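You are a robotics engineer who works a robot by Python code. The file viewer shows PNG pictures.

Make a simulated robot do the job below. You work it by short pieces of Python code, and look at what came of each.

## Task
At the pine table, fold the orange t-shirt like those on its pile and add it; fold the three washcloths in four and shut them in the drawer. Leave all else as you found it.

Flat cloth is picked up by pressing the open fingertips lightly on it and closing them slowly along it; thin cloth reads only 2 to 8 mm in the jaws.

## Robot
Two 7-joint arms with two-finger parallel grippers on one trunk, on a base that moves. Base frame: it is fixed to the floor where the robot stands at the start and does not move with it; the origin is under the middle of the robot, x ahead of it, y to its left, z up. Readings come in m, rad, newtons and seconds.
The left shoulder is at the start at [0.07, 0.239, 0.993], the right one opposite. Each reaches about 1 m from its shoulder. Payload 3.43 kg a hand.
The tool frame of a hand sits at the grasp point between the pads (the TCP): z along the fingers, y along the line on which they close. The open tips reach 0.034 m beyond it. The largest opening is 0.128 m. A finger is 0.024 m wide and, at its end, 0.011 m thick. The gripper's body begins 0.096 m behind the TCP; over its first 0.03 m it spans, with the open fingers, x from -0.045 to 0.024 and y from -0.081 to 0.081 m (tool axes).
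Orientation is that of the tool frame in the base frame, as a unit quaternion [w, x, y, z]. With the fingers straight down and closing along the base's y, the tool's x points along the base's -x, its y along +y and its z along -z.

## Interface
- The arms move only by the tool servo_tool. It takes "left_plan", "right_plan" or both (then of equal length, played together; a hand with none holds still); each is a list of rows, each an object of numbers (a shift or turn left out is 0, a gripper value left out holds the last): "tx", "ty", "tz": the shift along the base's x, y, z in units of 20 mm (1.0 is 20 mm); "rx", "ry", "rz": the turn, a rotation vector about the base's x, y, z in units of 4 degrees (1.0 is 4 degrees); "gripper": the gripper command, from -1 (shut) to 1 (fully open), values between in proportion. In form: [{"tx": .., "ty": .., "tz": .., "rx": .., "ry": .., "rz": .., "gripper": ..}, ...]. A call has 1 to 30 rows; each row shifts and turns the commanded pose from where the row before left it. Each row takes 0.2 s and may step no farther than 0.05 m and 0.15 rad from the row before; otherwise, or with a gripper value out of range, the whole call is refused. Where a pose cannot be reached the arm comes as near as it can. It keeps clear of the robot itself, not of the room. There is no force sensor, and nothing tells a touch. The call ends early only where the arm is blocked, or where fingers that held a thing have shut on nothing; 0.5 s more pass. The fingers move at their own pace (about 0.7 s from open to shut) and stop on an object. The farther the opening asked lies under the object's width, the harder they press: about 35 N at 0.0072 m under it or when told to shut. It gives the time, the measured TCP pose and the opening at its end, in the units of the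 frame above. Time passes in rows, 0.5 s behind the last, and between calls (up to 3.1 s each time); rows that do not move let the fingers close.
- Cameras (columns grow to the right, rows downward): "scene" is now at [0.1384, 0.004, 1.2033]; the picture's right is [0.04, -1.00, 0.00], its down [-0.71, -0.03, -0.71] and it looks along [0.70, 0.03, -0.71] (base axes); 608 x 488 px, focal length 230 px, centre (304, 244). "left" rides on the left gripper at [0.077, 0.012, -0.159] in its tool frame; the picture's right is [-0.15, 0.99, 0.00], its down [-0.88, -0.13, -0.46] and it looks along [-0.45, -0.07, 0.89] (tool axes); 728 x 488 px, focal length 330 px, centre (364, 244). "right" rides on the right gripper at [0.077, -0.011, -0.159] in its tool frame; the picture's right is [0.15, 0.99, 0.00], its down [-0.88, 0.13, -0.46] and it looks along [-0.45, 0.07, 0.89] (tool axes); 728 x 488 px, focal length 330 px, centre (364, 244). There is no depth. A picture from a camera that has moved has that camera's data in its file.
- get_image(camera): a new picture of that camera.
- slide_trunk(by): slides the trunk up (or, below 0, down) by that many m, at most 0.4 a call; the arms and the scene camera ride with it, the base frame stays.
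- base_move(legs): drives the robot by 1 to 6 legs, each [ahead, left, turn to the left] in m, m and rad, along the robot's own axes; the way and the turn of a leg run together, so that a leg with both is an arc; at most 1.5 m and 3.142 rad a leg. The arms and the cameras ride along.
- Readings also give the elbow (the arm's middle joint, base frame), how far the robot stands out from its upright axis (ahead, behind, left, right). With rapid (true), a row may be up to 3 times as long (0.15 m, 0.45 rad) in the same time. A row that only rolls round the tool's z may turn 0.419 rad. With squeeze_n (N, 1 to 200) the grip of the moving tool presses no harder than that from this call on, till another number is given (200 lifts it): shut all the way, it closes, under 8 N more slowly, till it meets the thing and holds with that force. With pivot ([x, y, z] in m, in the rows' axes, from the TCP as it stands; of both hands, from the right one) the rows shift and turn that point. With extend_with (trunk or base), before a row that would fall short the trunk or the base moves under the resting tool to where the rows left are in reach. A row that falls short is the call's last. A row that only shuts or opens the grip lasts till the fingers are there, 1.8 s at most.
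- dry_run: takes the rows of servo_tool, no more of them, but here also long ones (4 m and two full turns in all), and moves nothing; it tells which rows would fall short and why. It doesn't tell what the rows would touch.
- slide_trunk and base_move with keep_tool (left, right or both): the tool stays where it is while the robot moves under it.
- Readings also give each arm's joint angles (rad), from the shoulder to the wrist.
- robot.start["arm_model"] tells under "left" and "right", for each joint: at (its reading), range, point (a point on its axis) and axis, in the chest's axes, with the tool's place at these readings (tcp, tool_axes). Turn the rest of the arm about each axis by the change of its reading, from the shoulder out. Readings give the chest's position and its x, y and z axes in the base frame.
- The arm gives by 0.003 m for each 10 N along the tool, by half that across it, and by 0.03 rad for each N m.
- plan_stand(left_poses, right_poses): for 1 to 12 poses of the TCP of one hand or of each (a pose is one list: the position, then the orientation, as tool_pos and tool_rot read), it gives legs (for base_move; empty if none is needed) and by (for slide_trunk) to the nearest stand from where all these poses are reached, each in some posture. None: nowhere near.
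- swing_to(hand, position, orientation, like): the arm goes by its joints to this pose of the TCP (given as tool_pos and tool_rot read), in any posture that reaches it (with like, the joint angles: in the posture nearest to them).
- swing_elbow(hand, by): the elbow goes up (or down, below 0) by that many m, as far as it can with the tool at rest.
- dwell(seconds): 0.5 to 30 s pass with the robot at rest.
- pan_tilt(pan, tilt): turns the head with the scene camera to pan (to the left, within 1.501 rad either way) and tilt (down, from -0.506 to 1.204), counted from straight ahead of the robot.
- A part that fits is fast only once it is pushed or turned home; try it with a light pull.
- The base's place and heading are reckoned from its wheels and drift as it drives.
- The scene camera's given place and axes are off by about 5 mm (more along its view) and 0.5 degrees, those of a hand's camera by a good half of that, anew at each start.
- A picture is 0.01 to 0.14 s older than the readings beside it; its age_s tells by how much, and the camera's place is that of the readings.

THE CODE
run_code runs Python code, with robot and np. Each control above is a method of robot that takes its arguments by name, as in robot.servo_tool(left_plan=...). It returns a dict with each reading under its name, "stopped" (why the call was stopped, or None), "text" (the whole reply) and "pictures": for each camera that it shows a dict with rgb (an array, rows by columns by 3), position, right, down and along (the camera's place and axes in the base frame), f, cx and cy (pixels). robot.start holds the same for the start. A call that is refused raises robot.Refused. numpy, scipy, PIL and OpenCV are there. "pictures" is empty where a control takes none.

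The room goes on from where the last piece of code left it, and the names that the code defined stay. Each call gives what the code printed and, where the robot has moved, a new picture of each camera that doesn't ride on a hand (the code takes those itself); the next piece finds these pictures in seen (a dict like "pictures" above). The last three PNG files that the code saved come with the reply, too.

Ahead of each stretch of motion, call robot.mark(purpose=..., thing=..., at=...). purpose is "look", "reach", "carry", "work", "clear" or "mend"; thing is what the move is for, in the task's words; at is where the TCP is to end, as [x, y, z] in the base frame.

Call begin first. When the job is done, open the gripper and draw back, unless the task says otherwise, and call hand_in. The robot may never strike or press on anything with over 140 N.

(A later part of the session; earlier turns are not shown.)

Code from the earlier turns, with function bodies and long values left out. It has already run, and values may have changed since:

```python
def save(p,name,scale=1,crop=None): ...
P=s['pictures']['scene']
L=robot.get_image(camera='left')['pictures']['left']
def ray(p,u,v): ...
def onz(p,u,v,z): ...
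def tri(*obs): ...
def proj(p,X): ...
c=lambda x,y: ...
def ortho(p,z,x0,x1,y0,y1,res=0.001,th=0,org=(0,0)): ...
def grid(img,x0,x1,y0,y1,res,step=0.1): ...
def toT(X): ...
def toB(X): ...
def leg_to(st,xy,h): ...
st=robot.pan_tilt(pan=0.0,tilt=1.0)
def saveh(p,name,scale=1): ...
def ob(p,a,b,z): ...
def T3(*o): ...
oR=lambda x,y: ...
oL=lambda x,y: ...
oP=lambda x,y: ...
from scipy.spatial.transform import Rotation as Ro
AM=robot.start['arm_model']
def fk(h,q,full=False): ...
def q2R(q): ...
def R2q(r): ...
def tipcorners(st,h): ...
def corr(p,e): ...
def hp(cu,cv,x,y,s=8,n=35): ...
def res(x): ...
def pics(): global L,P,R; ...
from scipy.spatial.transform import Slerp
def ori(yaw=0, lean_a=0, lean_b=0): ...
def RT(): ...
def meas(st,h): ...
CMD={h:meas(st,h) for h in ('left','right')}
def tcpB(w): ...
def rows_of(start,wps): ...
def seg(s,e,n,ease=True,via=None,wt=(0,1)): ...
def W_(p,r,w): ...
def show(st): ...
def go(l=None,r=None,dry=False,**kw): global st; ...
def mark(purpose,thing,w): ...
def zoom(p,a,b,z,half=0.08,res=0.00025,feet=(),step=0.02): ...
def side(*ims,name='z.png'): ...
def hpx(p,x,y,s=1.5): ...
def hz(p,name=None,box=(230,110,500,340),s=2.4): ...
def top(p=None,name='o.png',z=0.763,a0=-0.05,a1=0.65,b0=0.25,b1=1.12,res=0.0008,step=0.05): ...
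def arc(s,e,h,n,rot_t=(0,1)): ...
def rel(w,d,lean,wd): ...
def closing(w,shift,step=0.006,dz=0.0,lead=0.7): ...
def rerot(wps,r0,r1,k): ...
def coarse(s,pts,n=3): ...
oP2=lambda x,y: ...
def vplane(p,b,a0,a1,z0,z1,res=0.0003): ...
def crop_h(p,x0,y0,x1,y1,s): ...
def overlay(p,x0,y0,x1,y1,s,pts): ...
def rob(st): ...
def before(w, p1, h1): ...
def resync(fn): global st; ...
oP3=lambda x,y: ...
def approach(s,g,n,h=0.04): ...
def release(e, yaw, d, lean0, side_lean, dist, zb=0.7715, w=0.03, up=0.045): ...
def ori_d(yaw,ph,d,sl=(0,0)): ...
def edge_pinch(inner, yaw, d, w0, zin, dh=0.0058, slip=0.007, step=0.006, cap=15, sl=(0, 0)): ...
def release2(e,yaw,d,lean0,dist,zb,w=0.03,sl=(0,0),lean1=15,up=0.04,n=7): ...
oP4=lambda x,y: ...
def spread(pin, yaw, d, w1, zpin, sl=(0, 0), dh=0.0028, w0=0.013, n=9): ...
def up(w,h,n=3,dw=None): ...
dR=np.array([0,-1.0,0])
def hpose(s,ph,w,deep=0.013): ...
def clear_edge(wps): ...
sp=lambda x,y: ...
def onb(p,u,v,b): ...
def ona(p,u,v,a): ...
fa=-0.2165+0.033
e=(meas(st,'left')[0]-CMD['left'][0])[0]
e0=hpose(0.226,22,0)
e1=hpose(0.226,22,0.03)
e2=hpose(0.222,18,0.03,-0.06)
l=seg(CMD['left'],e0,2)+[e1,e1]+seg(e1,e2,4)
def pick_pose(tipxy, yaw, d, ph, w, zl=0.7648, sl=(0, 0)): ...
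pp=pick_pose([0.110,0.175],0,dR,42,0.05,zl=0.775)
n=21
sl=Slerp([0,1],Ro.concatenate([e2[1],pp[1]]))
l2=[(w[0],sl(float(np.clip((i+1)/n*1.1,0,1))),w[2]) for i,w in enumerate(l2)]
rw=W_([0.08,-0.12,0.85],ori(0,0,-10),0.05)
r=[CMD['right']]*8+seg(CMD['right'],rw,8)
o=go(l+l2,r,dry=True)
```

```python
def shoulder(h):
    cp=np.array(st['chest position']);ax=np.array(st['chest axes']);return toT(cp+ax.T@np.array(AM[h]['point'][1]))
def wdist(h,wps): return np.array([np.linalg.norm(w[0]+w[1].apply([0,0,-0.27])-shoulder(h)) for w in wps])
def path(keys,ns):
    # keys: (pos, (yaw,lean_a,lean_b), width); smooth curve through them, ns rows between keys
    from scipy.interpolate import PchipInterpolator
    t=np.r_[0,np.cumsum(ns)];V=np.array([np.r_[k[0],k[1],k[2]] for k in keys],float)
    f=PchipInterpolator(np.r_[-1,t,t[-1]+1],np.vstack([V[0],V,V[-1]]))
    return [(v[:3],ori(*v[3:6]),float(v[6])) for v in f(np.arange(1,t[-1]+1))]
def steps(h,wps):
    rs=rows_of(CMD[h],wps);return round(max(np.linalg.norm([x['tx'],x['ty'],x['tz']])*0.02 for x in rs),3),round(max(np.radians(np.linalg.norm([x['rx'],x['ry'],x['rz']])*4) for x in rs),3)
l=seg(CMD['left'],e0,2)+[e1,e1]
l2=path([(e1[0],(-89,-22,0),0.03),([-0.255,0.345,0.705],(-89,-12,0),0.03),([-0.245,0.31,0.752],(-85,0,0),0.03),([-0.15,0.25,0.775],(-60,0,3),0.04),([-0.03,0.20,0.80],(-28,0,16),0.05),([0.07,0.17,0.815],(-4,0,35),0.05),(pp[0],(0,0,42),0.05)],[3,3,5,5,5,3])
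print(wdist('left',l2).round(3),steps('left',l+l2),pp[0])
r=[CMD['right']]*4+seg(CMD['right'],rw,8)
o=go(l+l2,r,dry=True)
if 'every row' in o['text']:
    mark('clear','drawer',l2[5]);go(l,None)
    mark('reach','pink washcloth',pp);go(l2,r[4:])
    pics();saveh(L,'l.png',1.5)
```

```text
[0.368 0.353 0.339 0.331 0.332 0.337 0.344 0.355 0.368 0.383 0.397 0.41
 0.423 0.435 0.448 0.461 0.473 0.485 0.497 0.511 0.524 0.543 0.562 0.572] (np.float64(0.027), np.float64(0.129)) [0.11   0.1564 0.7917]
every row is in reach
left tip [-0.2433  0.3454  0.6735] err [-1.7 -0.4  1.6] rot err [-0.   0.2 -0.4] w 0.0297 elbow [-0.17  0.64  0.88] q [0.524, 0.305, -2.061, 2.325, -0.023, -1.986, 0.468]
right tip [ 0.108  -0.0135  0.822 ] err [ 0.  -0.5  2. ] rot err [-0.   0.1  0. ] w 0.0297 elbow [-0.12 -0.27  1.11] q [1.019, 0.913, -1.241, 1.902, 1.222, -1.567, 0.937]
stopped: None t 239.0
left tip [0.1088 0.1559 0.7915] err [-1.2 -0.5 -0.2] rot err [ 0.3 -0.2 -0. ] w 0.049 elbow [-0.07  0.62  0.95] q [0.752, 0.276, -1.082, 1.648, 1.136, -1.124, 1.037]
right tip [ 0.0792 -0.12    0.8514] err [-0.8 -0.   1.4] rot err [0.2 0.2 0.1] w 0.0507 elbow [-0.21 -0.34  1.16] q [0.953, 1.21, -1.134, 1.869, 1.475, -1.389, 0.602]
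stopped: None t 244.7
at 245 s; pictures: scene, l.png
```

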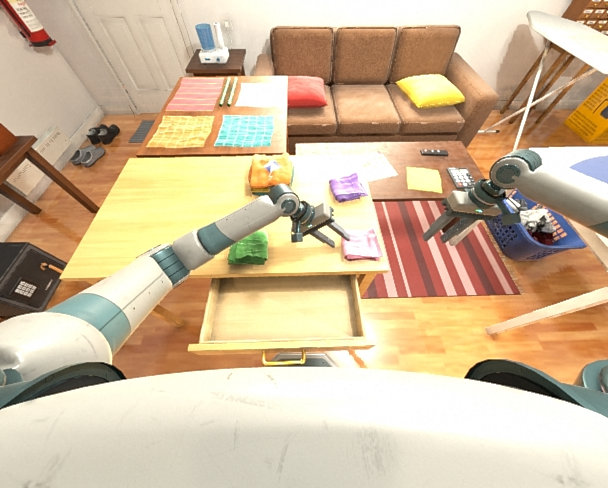

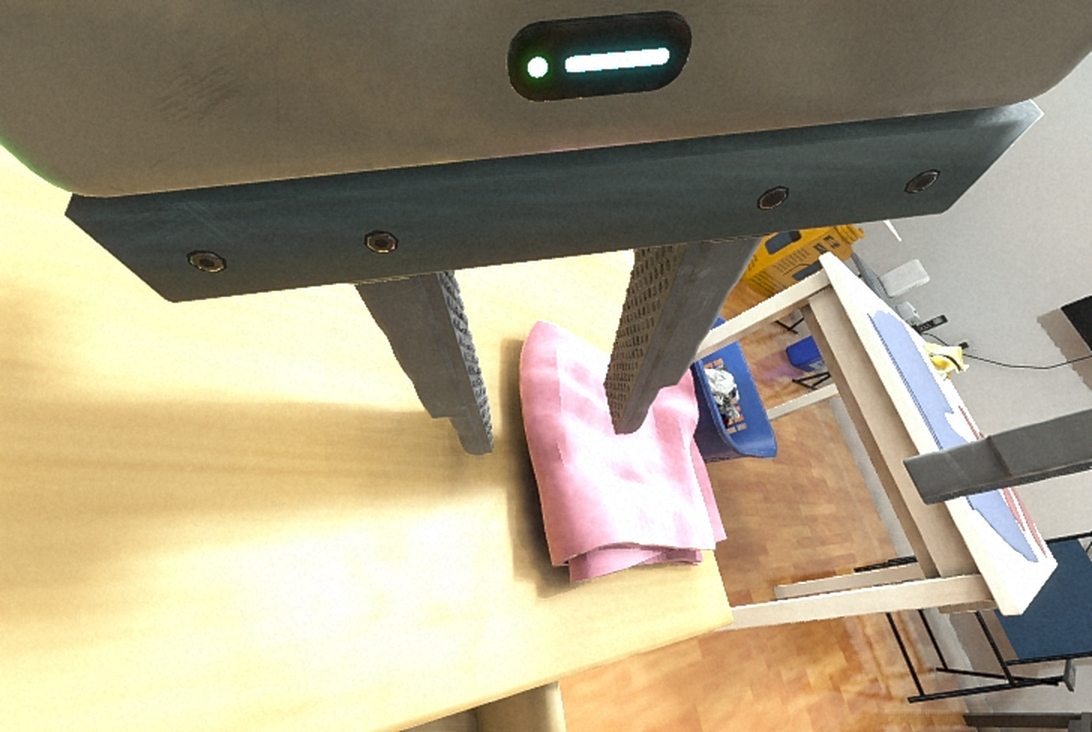

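```python
pts=[(f'{int(b*1000)},{int(z*1000)}',[0.11,b,z]) for b in (0.13,0.15) for z in (0.76,0.77,0.78,0.79)]
overlay(L,290,200,490,400,5,pts).save('z.png')
oPz=lambda x,y,s=8,x0=330,y0=215:(P,x0+x/s,y0+y/s)
save(P,'s.png',14,(330,215,390,275))
print(toT(onz(*hpx(L,553,565),0.772)),toT(onz(*hpx(L,520,370),0.768)),toT(onz(*hpx(L,528,450),0.768)))
```

```text
[0.0539 0.1469 0.772 ] [0.1445 0.1466 0.768 ] [0.1033 0.1484 0.768 ]
at 245 s; pictures: z.png, s.png
```

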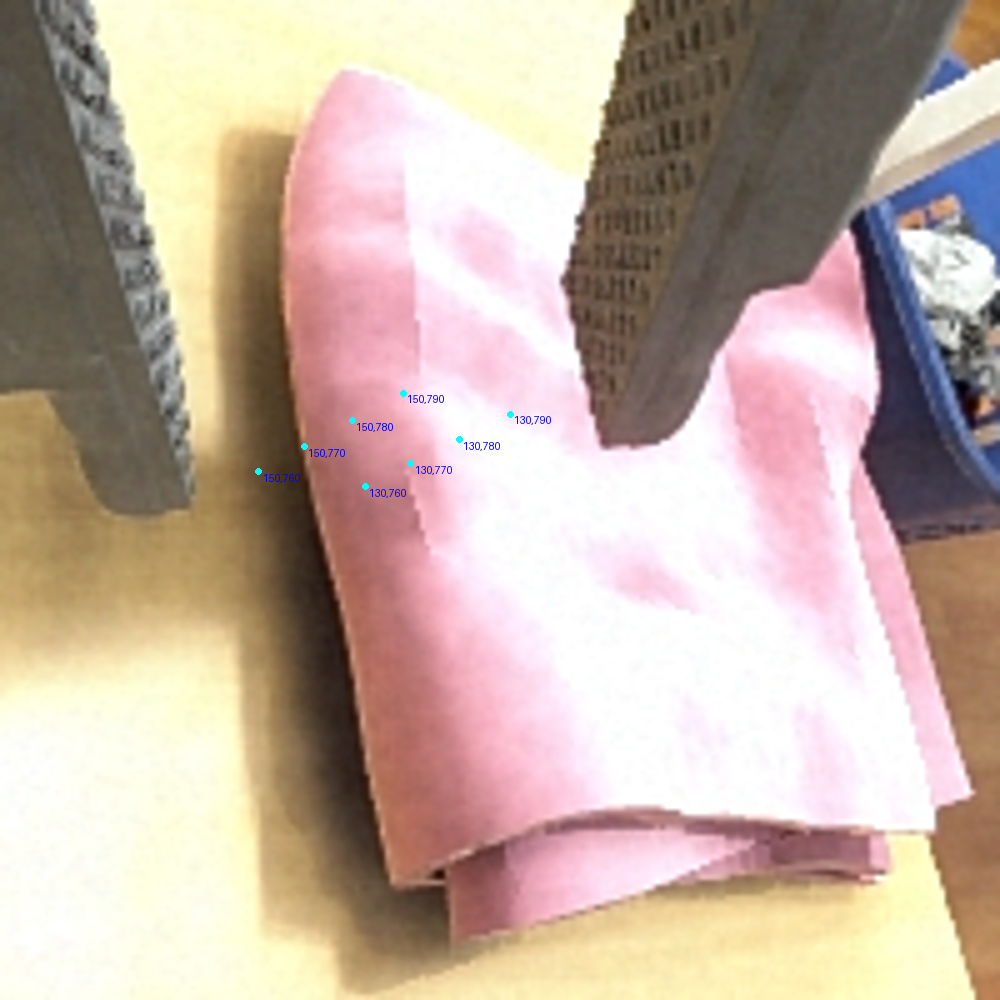

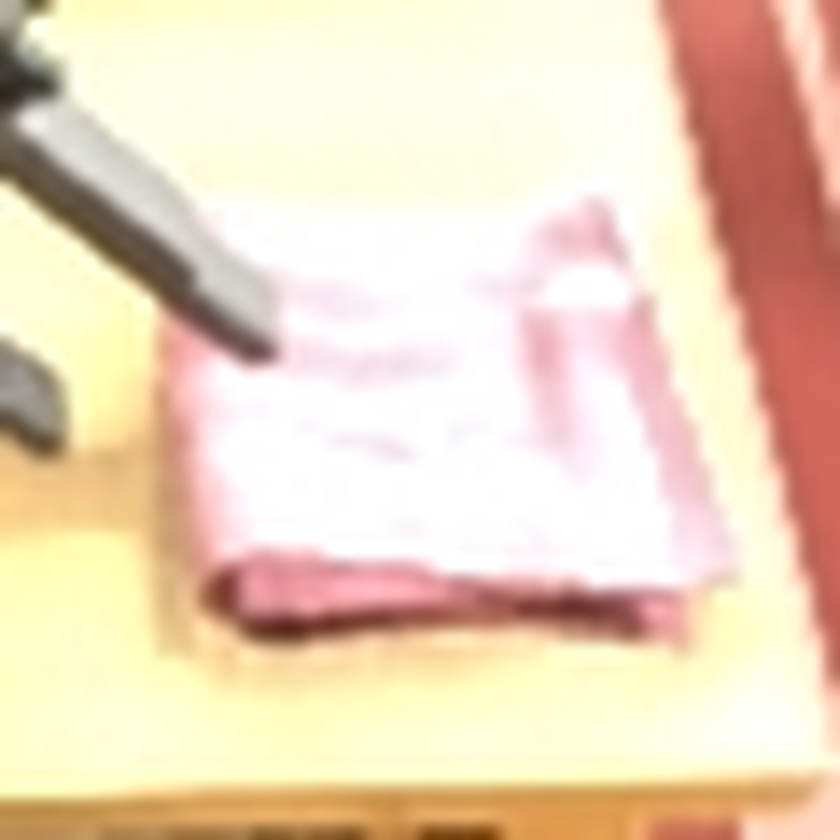

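```python
def clamp(fold,yaw,d,ph,zl=0.7648,sl=(0,0),deep=0.018):
    # fold: xy of the fold's outermost point
    d=np.array(d,float);f=np.array(fold,float)
    seq=[(-0.008,0.05),(0.000,0.05),(0.004,0.043),(0.005,0.036),(0.006,0.030),(0.009,0.025),(0.013,0.020),(0.016,0.015),(0.018,0),(0.018,0),(0.018,0)]
    out=[]
    for s,w in seq:
        p=pick_pose(f+d[:2]*s*(deep/0.018 if s>0 else 1),yaw,d,ph,max(w,0.011),zl,sl);out.append((p[0],p[1],w))
    return out
cl=clamp([0.111,0.152],0,dR,42)
l=seg(CMD['left'],cl[0],2,ease=False)+cl[1:]
o=go(l,None,dry=True)
if 'every row' in o['text']:
    mark('reach','pink washcloth',cl[-1]);go(l,None)
    pics();saveh(L,'l.png',1.5);crop_h(L,290,220,490,420,4).save('z.png');save(P,'s.png',14,(330,215,390,275))
```

```text
every row is in reach
left tip [0.1096 0.1295 0.772 ] err [-1.4 -0.5  3.5] rot err [ 0.  -0.2 -0.1] w 0.008 elbow [-0.07  0.6   0.94] q [0.738, 0.215, -1.098, 1.567, 1.112, -1.091, 1.011]
right tip [ 0.0793 -0.1201  0.8518] err [-0.7 -0.1  1.8] rot err [0.2 0.2 0.1] w 0.0507 elbow [-0.21 -0.34  1.16] q [0.953, 1.21, -1.134, 1.868, 1.475, -1.389, 0.602]
stopped: None t 247.2
at 247 s; pictures: scene, l.png, z.png, s.png
```

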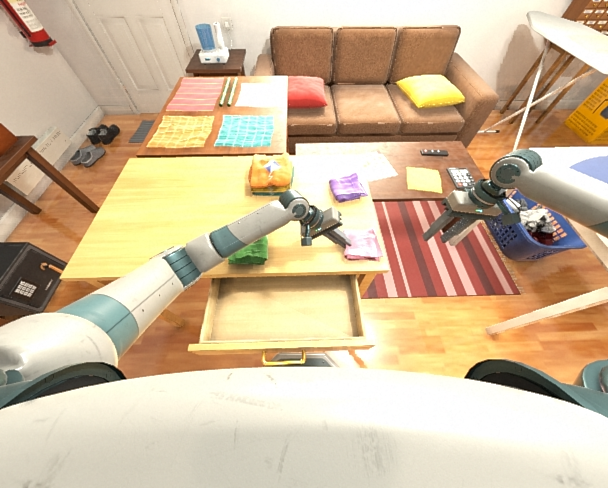

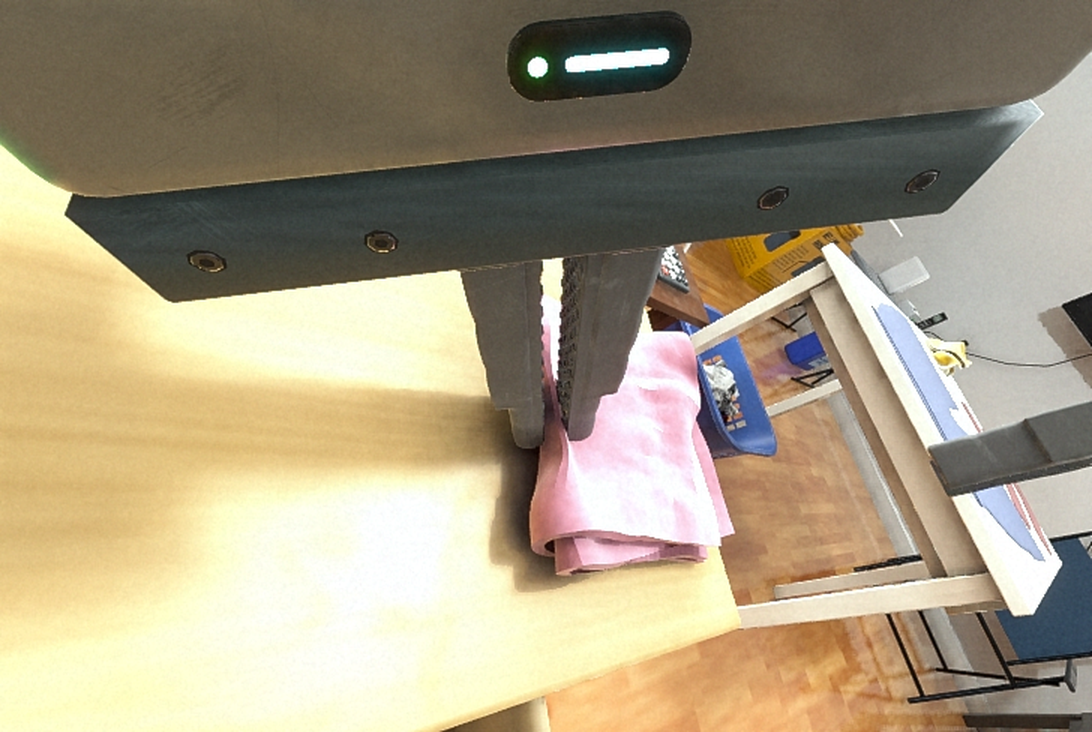

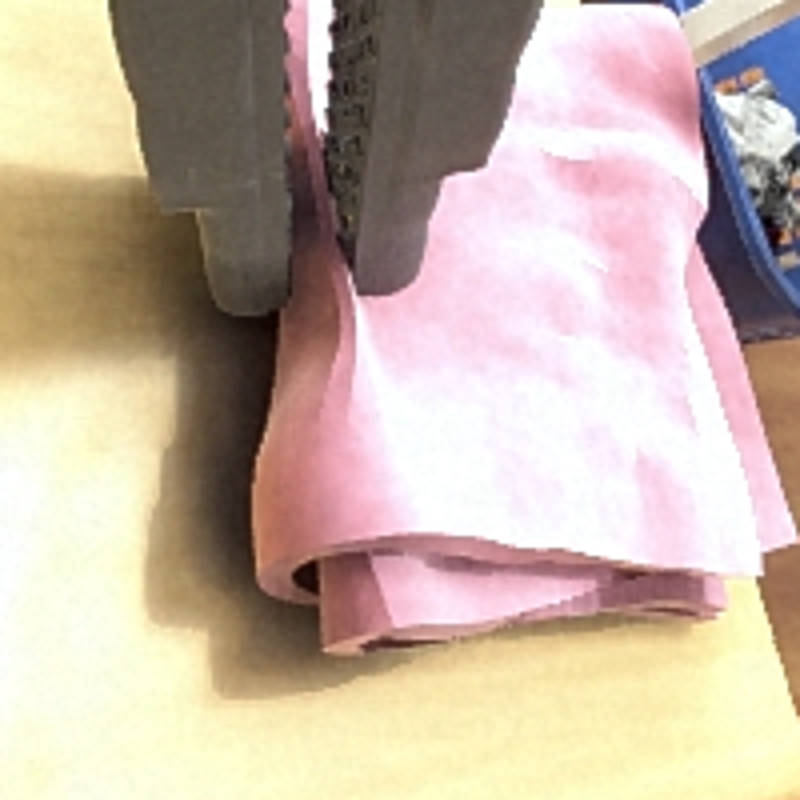

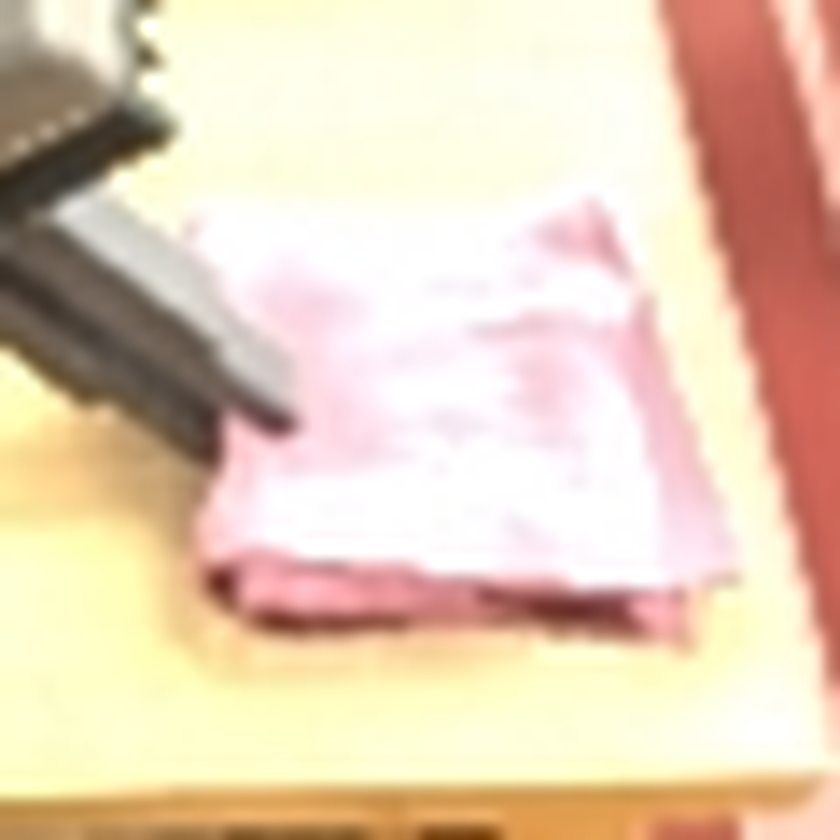

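```python
k1=W_([0.108,0.125,0.825],ori(0,0,35),0)
l=seg(CMD['left'],k1,5)
mark('carry','pink washcloth',k1);go(l,None)
pics();crop_h(L,260,220,500,440,4).save('z.png');save(P,'s.png',12,(320,205,400,275))
```

```text
left tip [0.106  0.1238 0.8263] err [-2.  -1.2  1.3] rot err [ 0.1 -0.1  0.1] w 0.0076 elbow [-0.04  0.58  0.98] q [0.86, 0.178, -1.133, 1.655, 1.075, -1.269, 1.21]
right tip [ 0.0794 -0.1203  0.8517] err [-0.6 -0.3  1.7] rot err [0.2 0.2 0.1] w 0.0507 elbow [-0.21 -0.34  1.16] q [0.953, 1.21, -1.134, 1.869, 1.475, -1.389, 0.602]
stopped: None t 248.7
at 249 s; pictures: scene, z.png, s.png
```

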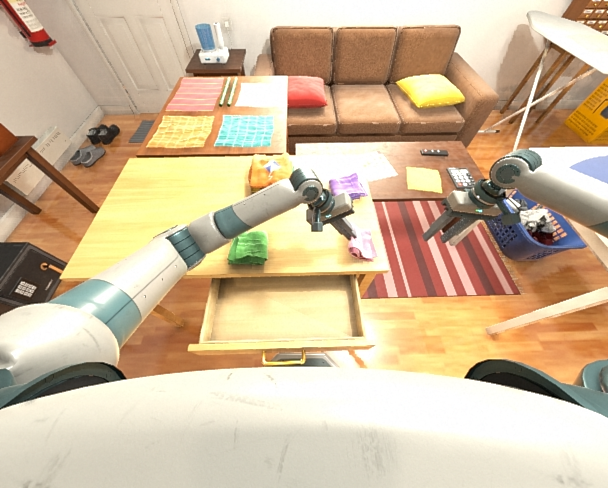

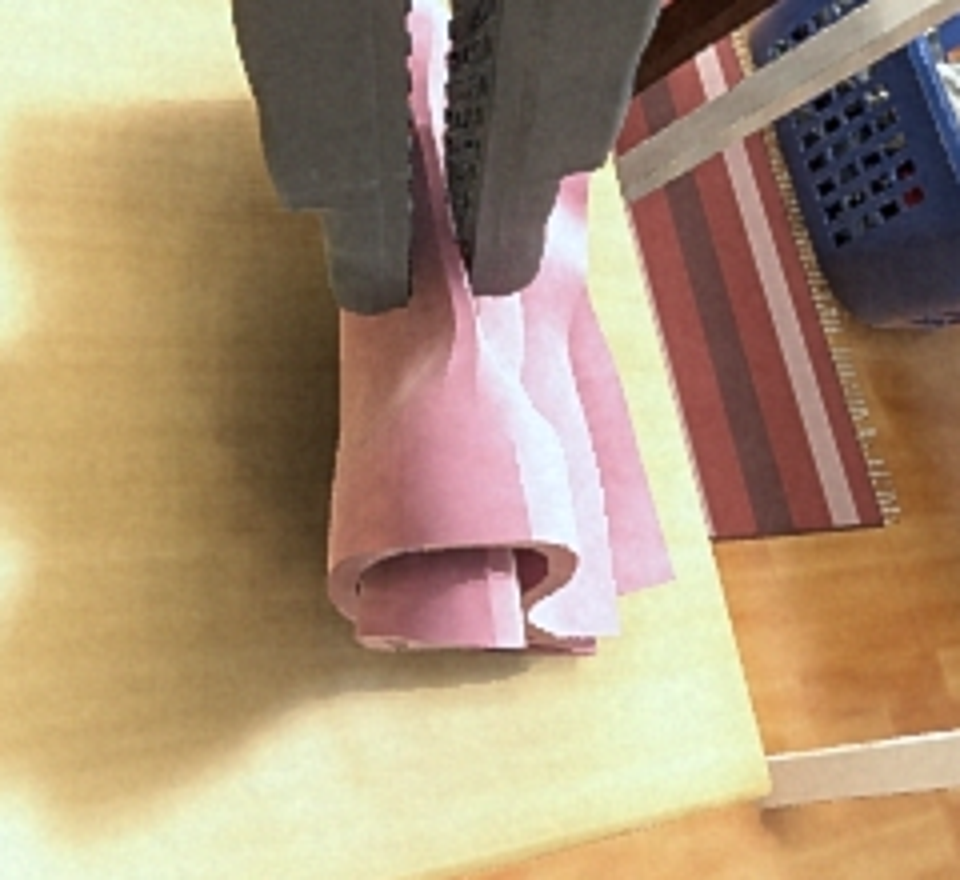

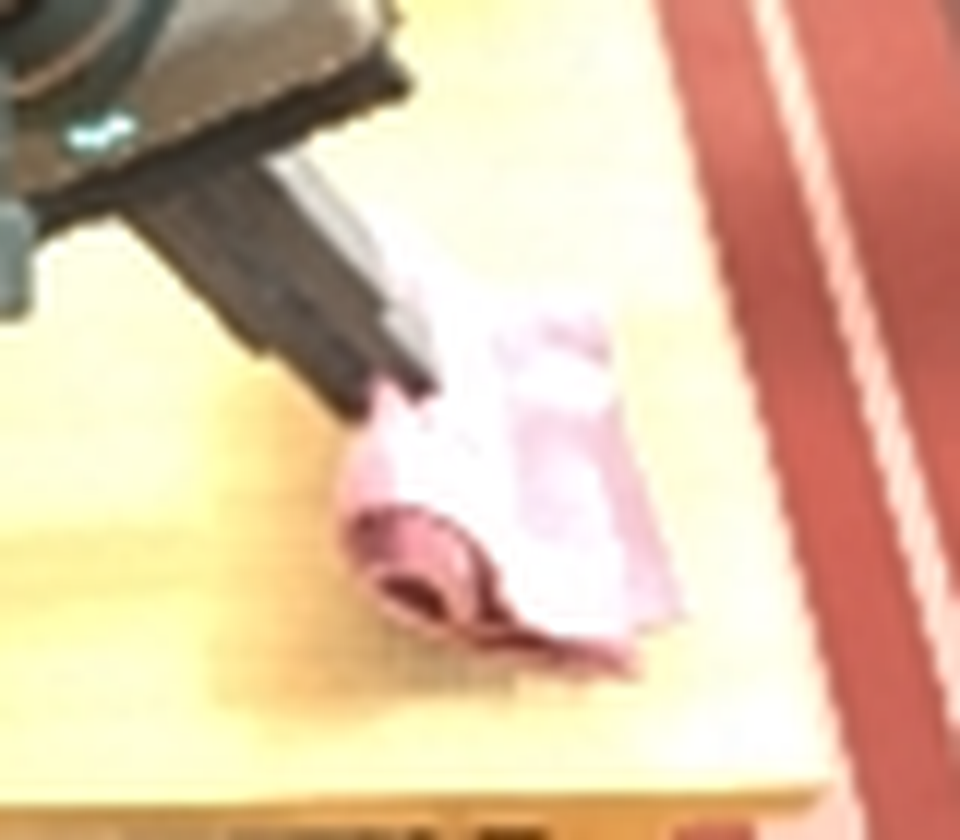

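```python
l=path([(k1[0],(0,0,35),0),([0.085,0.125,0.885],(0,0,33),0),([-0.02,0.135,0.895],(0,0,33),0),([-0.088,0.15,0.85],(0,0,35),0),([-0.09,0.158,0.795],(0,0,38),0)],[4,5,5,4])
lay=path([(l[-1][0],(0,0,38),0),([-0.09,0.19,0.745],(0,0,40),0),([-0.09,0.26,0.672],(0,0,44),0)],[5,6])
print(wdist('left',l+lay).round(3),steps('left',l))
o=go(l+lay,None,dry=True)
if 'every row' in o['text']:
    mark('carry','pink washcloth',lay[-1]);go(l,None)
    pics();saveh(L,'l.png',1.5);save(P,'s.png',10,(300,255,400,345))
```

```text
[0.571 0.561 0.549 0.54  0.527 0.507 0.485 0.464 0.446 0.432 0.419 0.408
 0.402 0.401 0.405 0.412 0.419 0.422 0.423 0.426 0.43  0.435 0.44  0.445
 0.453 0.461 0.47  0.477 0.48 ] (np.float64(0.025), np.float64(0.017))
every row is in reach
left tip [-0.0913  0.1574  0.7961] err [-1.3 -0.6  1.1] rot err [ 0.2  0.1 -0. ] w 0.0076 elbow [-0.13  0.65  0.91] q [0.604, 0.339, -1.285, 2.182, 0.754, -1.281, 1.532]
right tip [ 0.0793 -0.1203  0.8517] err [-0.7 -0.3  1.7] rot err [0.2 0.2 0.1] w 0.0507 elbow [-0.21 -0.34  1.16] q [0.953, 1.208, -1.134, 1.866, 1.475, -1.389, 0.6]
stopped: None t 252.9
at 253 s; pictures: scene, l.png, s.png
```

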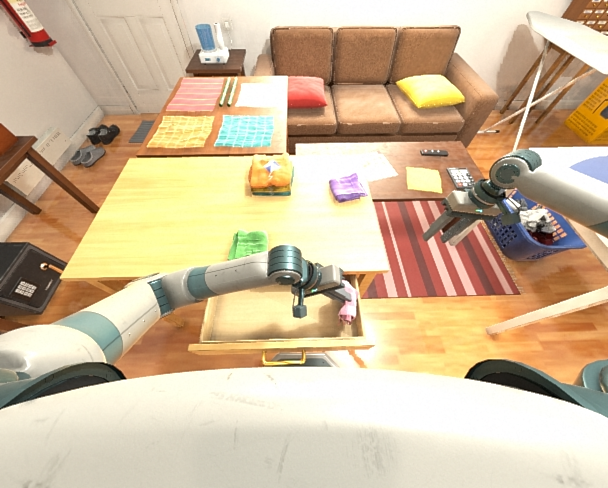

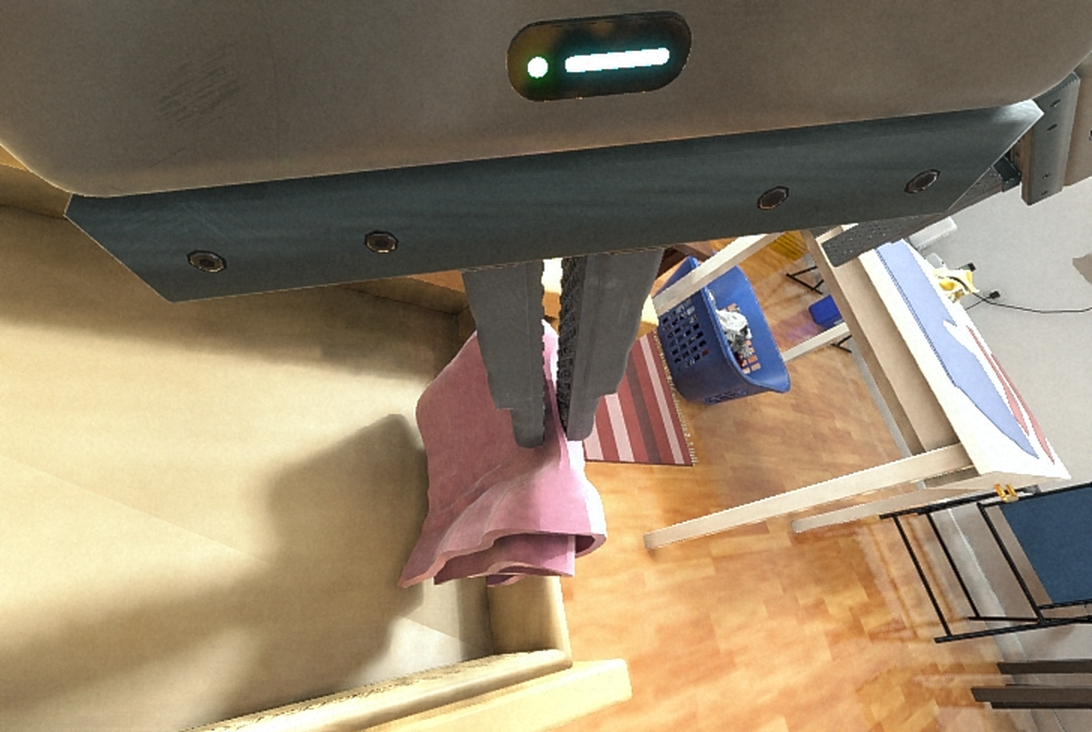

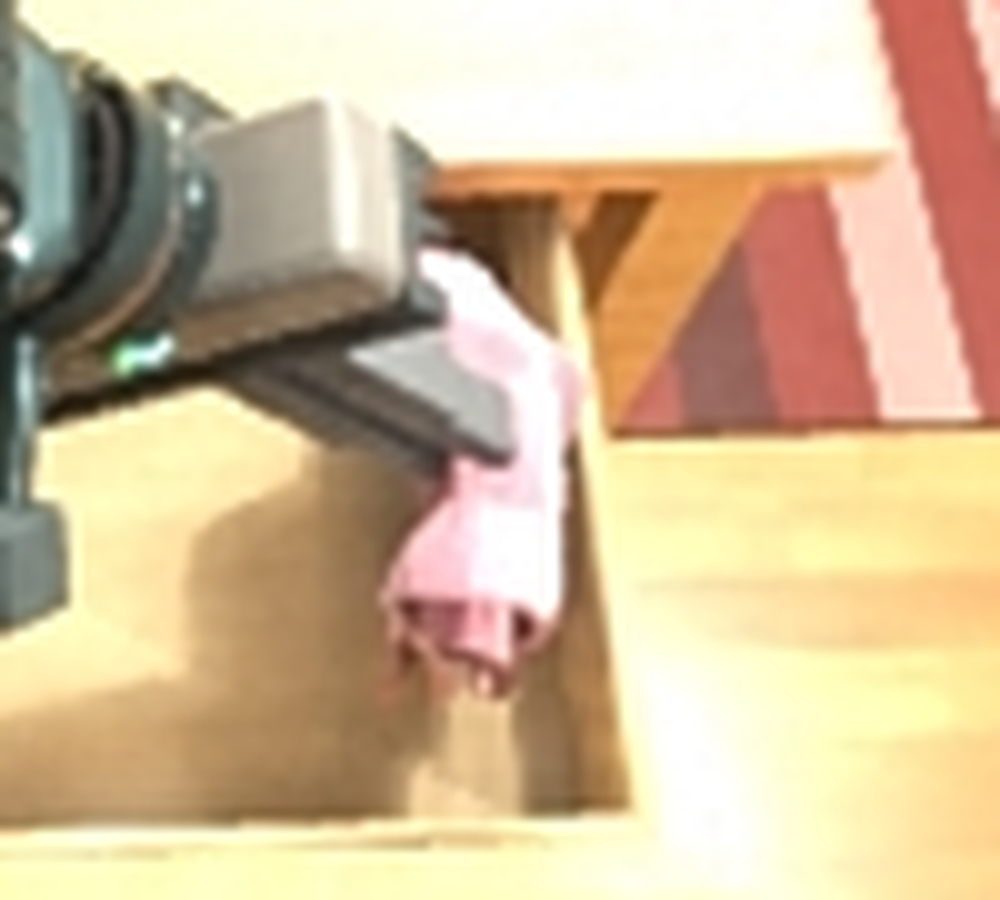

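```python
sp=lambda x,y:(P,300+x/10,255+y/10)
print('low corner',T3(hpx(L,399,586),sp(385,700)))
print('rim corner',T3(hpx(L,557,651),sp(632,808)))
for b in (0.108,0.112): print('floor edge',onb(*hpx(L,490,620),b),onb(*hpx(L,459,330),b),'rim',onb(*hpx(L,552,600),b))
for z in (0.645,0.65,0.655): print(z,'scene floor edge',toT(onz(*sp(556,790),z)), toT(onz(*sp(505,230),z)))
crop_h(L,230,220,450,470,4).save('z.png')
```

```text
low corner (array([-0.1388,  0.1741,  0.6831]), array([0.0013, 0.0013]))
rim corner (array([-0.1789,  0.1089,  0.7203]), array([0.0011, 0.0011]))
floor edge [-0.1609  0.108   0.6587] [0.049  0.108  0.6482] rim [-0.1569  0.108   0.7198]
floor edge [-0.161   0.112   0.6651] [0.0441 0.112  0.6548] rim [-0.1571  0.112   0.7248]
0.645 scene floor edge [-0.1576  0.114   0.645 ] [0.0423 0.1078 0.645 ]
0.65 scene floor edge [-0.1586  0.115   0.65  ] [0.0401 0.1089 0.65  ]
0.655 scene floor edge [-0.1596  0.1161  0.655 ] [0.0378 0.11   0.655 ]
at 253 s; pictures: z.png
```

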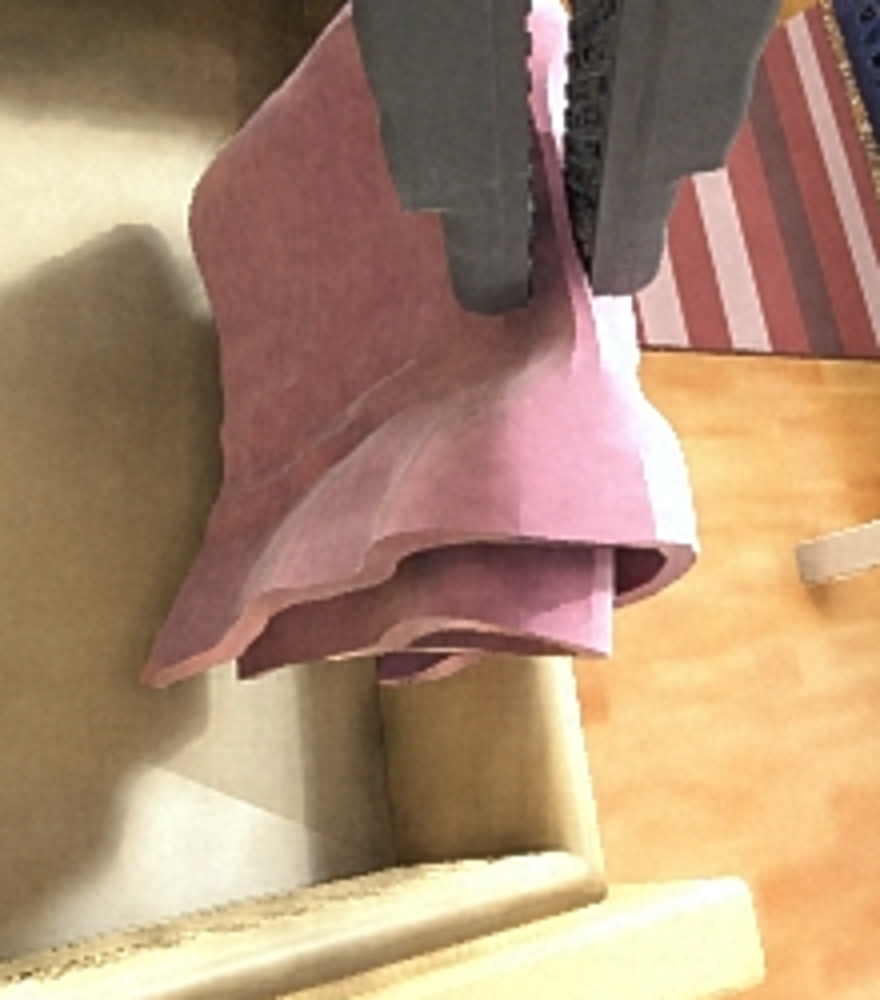

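```python
pics()
save(P,'p.png',2)
saveh(L,'l.png',1.5)
print(CMD['left'][0],CMD['left'][2]); print(meas(st,'left'))
for w in lay: print(np.round(w[0],3), np.round(w[1].as_rotvec(),3), w[2])
```

```text
[-0.09   0.158  0.795] 0.0
(array([-0.0913,  0.1574,  0.7961]), Rotation.from_matrix(array([[-1.    , -0.0005, -0.0017],
                            [ 0.0006,  0.7902, -0.6129],
                            [ 0.0017, -0.6129, -0.7902]])), 0.0076)
[-0.09   0.16   0.792] [-0.     2.969 -1.026] 0.0
[-0.09   0.165  0.783] [-0.     2.966 -1.035] 0.0
[-0.09   0.173  0.77 ] [-0.     2.962 -1.047] 0.0
[-0.09   0.181  0.757] [-0.     2.957 -1.061] 0.0
[-0.09   0.19   0.745] [-0.     2.952 -1.074] 0.0
[-0.09   0.201  0.732] [-0.     2.946 -1.091] 0.0
[-0.09   0.215  0.716] [-0.     2.938 -1.112] 0.0
[-0.09   0.231  0.7  ] [-0.     2.929 -1.135] 0.0
[-0.09   0.245  0.686] [-0.     2.921 -1.156] 0.0
[-0.09   0.256  0.676] [-0.     2.915 -1.171] 0.0
[-0.09   0.26   0.672] [-0.     2.913 -1.177] 0.0
at 253 s; pictures: p.png, l.png
```

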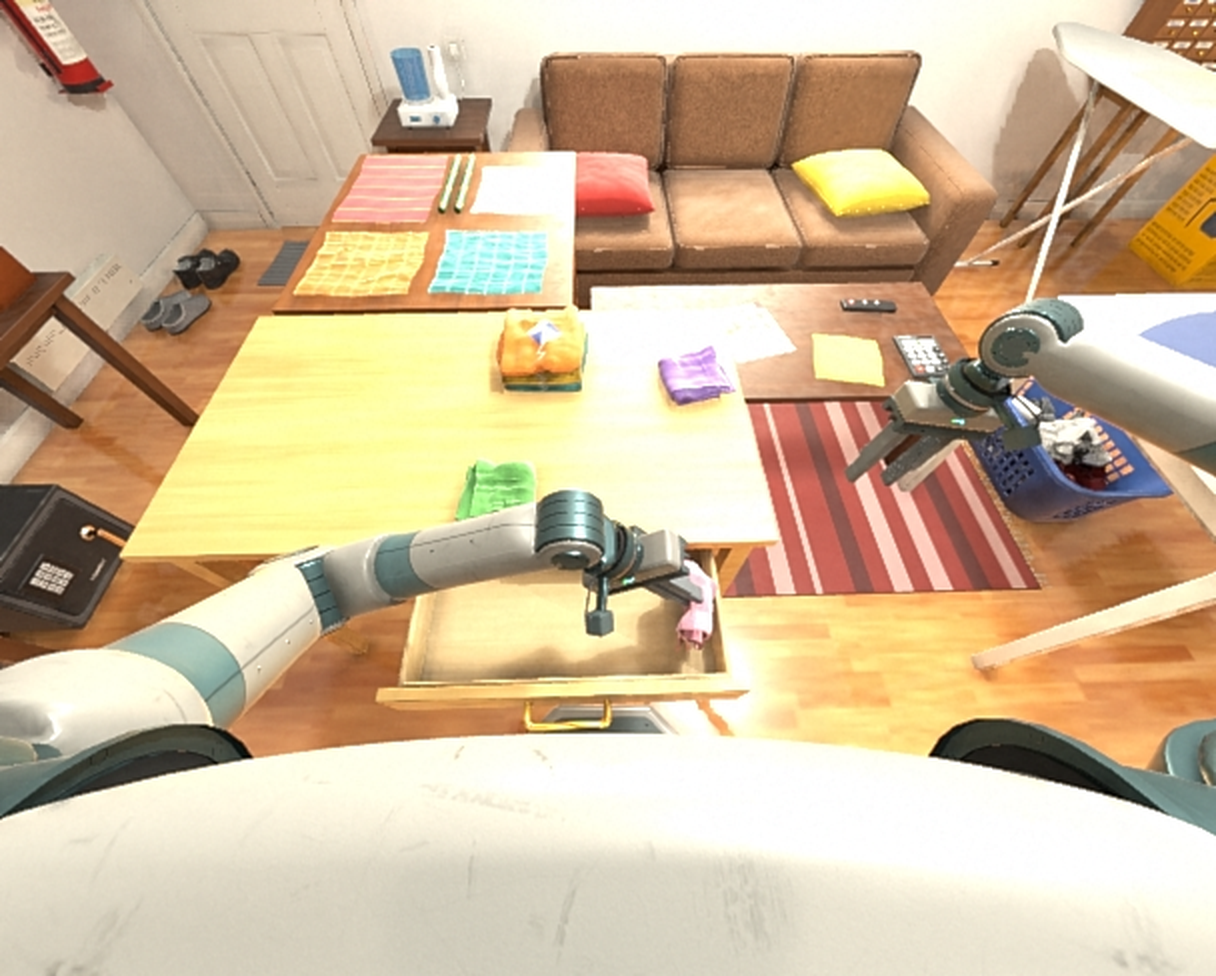

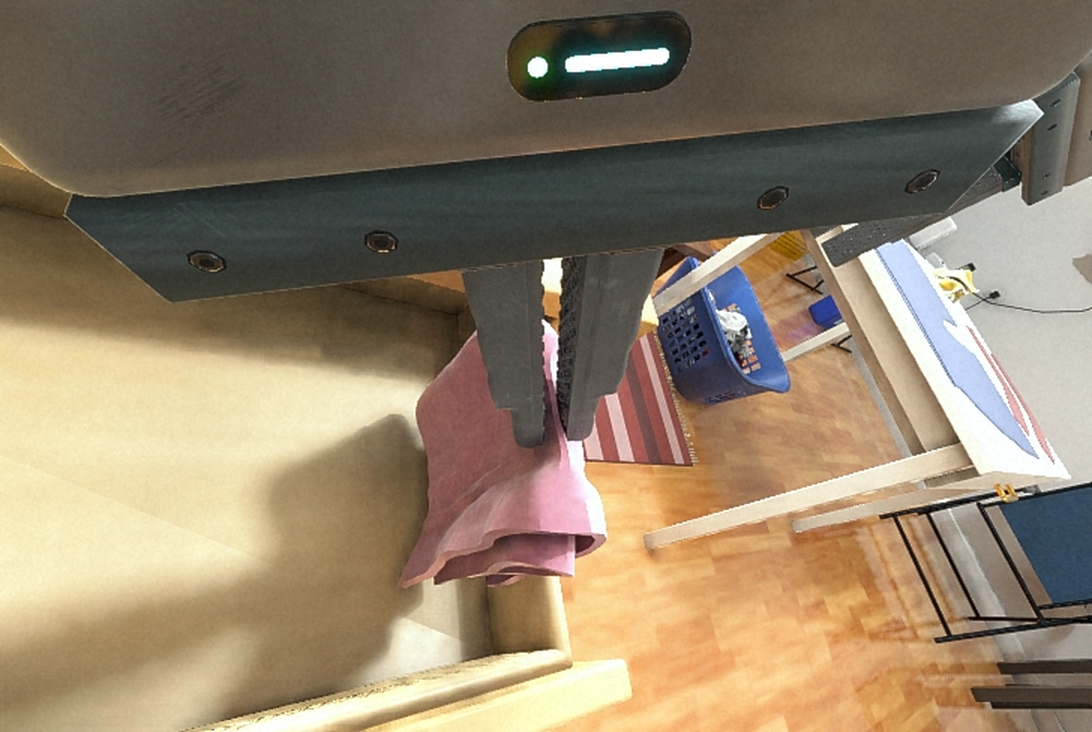

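```python
k=[((-0.09,0.158,0.795),(0,0,38),0),((-0.09,0.160,0.768),(0,0,40),0),((-0.09,0.188,0.754),(0,0,42),0),((-0.09,0.218,0.738),(0,0,43),0),((-0.09,0.246,0.708),(0,0,44),0),((-0.09,0.264,0.674),(0,0,44),0)]
lay=path(k,[3,3,3,3,4])
o=go(lay,dry=True)
if 'every row' in o['text']:
    mark('carry','pink washcloth into the drawer',lay[-1])
    go(lay[:9])
    pics(); saveh(L,'l.png',1.5); save(P,'p.png',4,(180,240,420,380))
```

```text
every row is in reach
left tip [-0.0919  0.2178  0.7395] err [-1.9 -0.2  1.5] rot err [ 0.2 -0.  -0.1] w 0.0074 elbow [-0.18  0.73  0.92] q [0.503, 0.546, -1.292, 2.133, 0.794, -0.979, 1.335]
right tip [ 0.0792 -0.12    0.8518] err [-0.8 -0.   1.8] rot err [0.2 0.2 0.1] w 0.0507 elbow [-0.21 -0.34  1.15] q [0.953, 1.208, -1.134, 1.864, 1.475, -1.389, 0.599]
stopped: None t 255.4
at 255 s; pictures: scene, l.png, p.png
```

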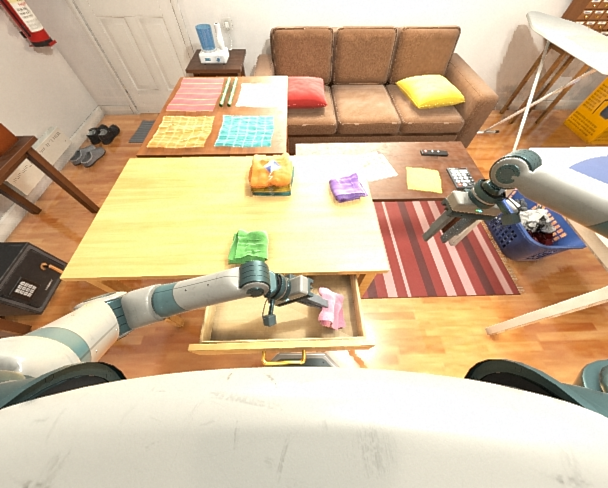

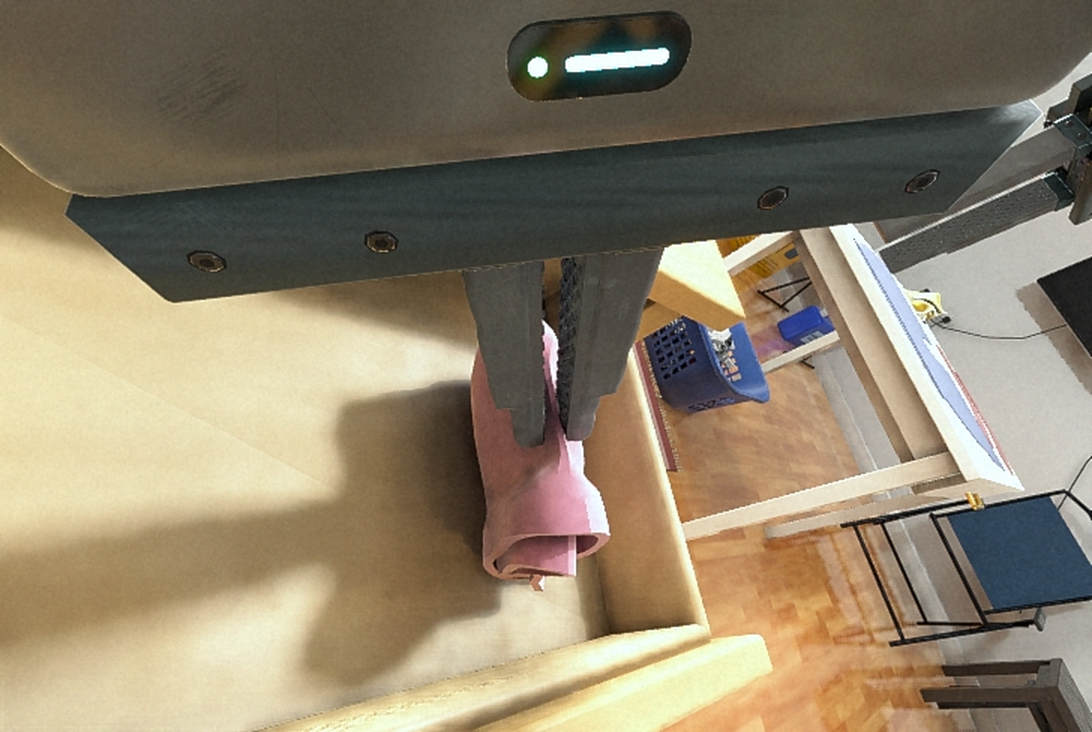

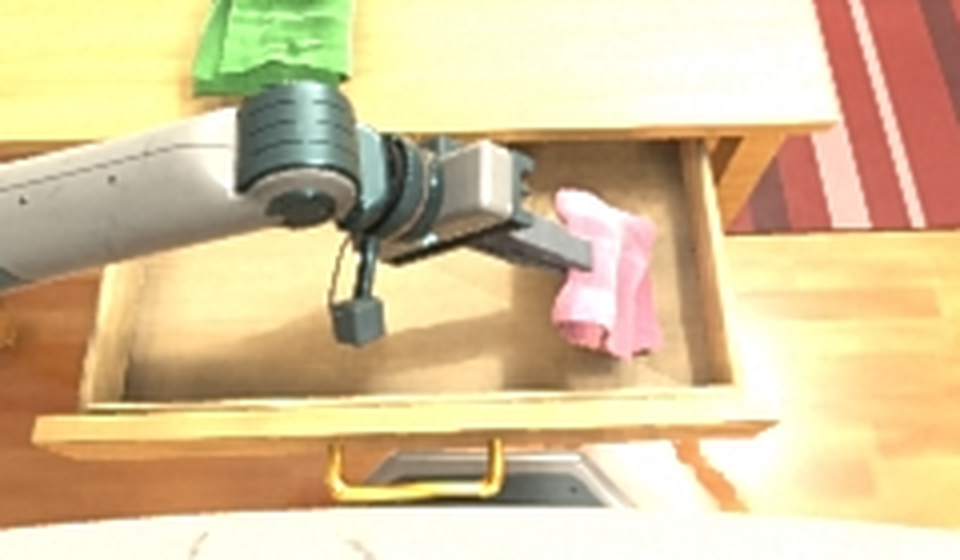

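```python
go(lay[9:])
pics(); saveh(L,'l.png',1.5); save(P,'p.png',4,(180,240,420,380))
top(P,'o.png',z=0.665,a0=-0.25,a1=0.05,b0=0.05,b1=0.65,res=0.0006,step=0.05)
```

```text
left tip [-0.0922  0.2634  0.676 ] err [-2.2 -0.6  2. ] rot err [ 0.2  0.1 -0.1] w 0.0074 elbow [-0.2   0.77  0.93] q [0.456, 0.646, -1.335, 2.004, 0.874, -0.763, 1.154]
right tip [ 0.0793 -0.1202  0.8517] err [-0.7 -0.2  1.7] rot err [0.2 0.2 0.1] w 0.0507 elbow [-0.21 -0.34  1.15] q [0.953, 1.208, -1.134, 1.864, 1.475, -1.389, 0.599]
stopped: None t 257.2
at 257 s; pictures: scene, l.png, p.png, o.png
```

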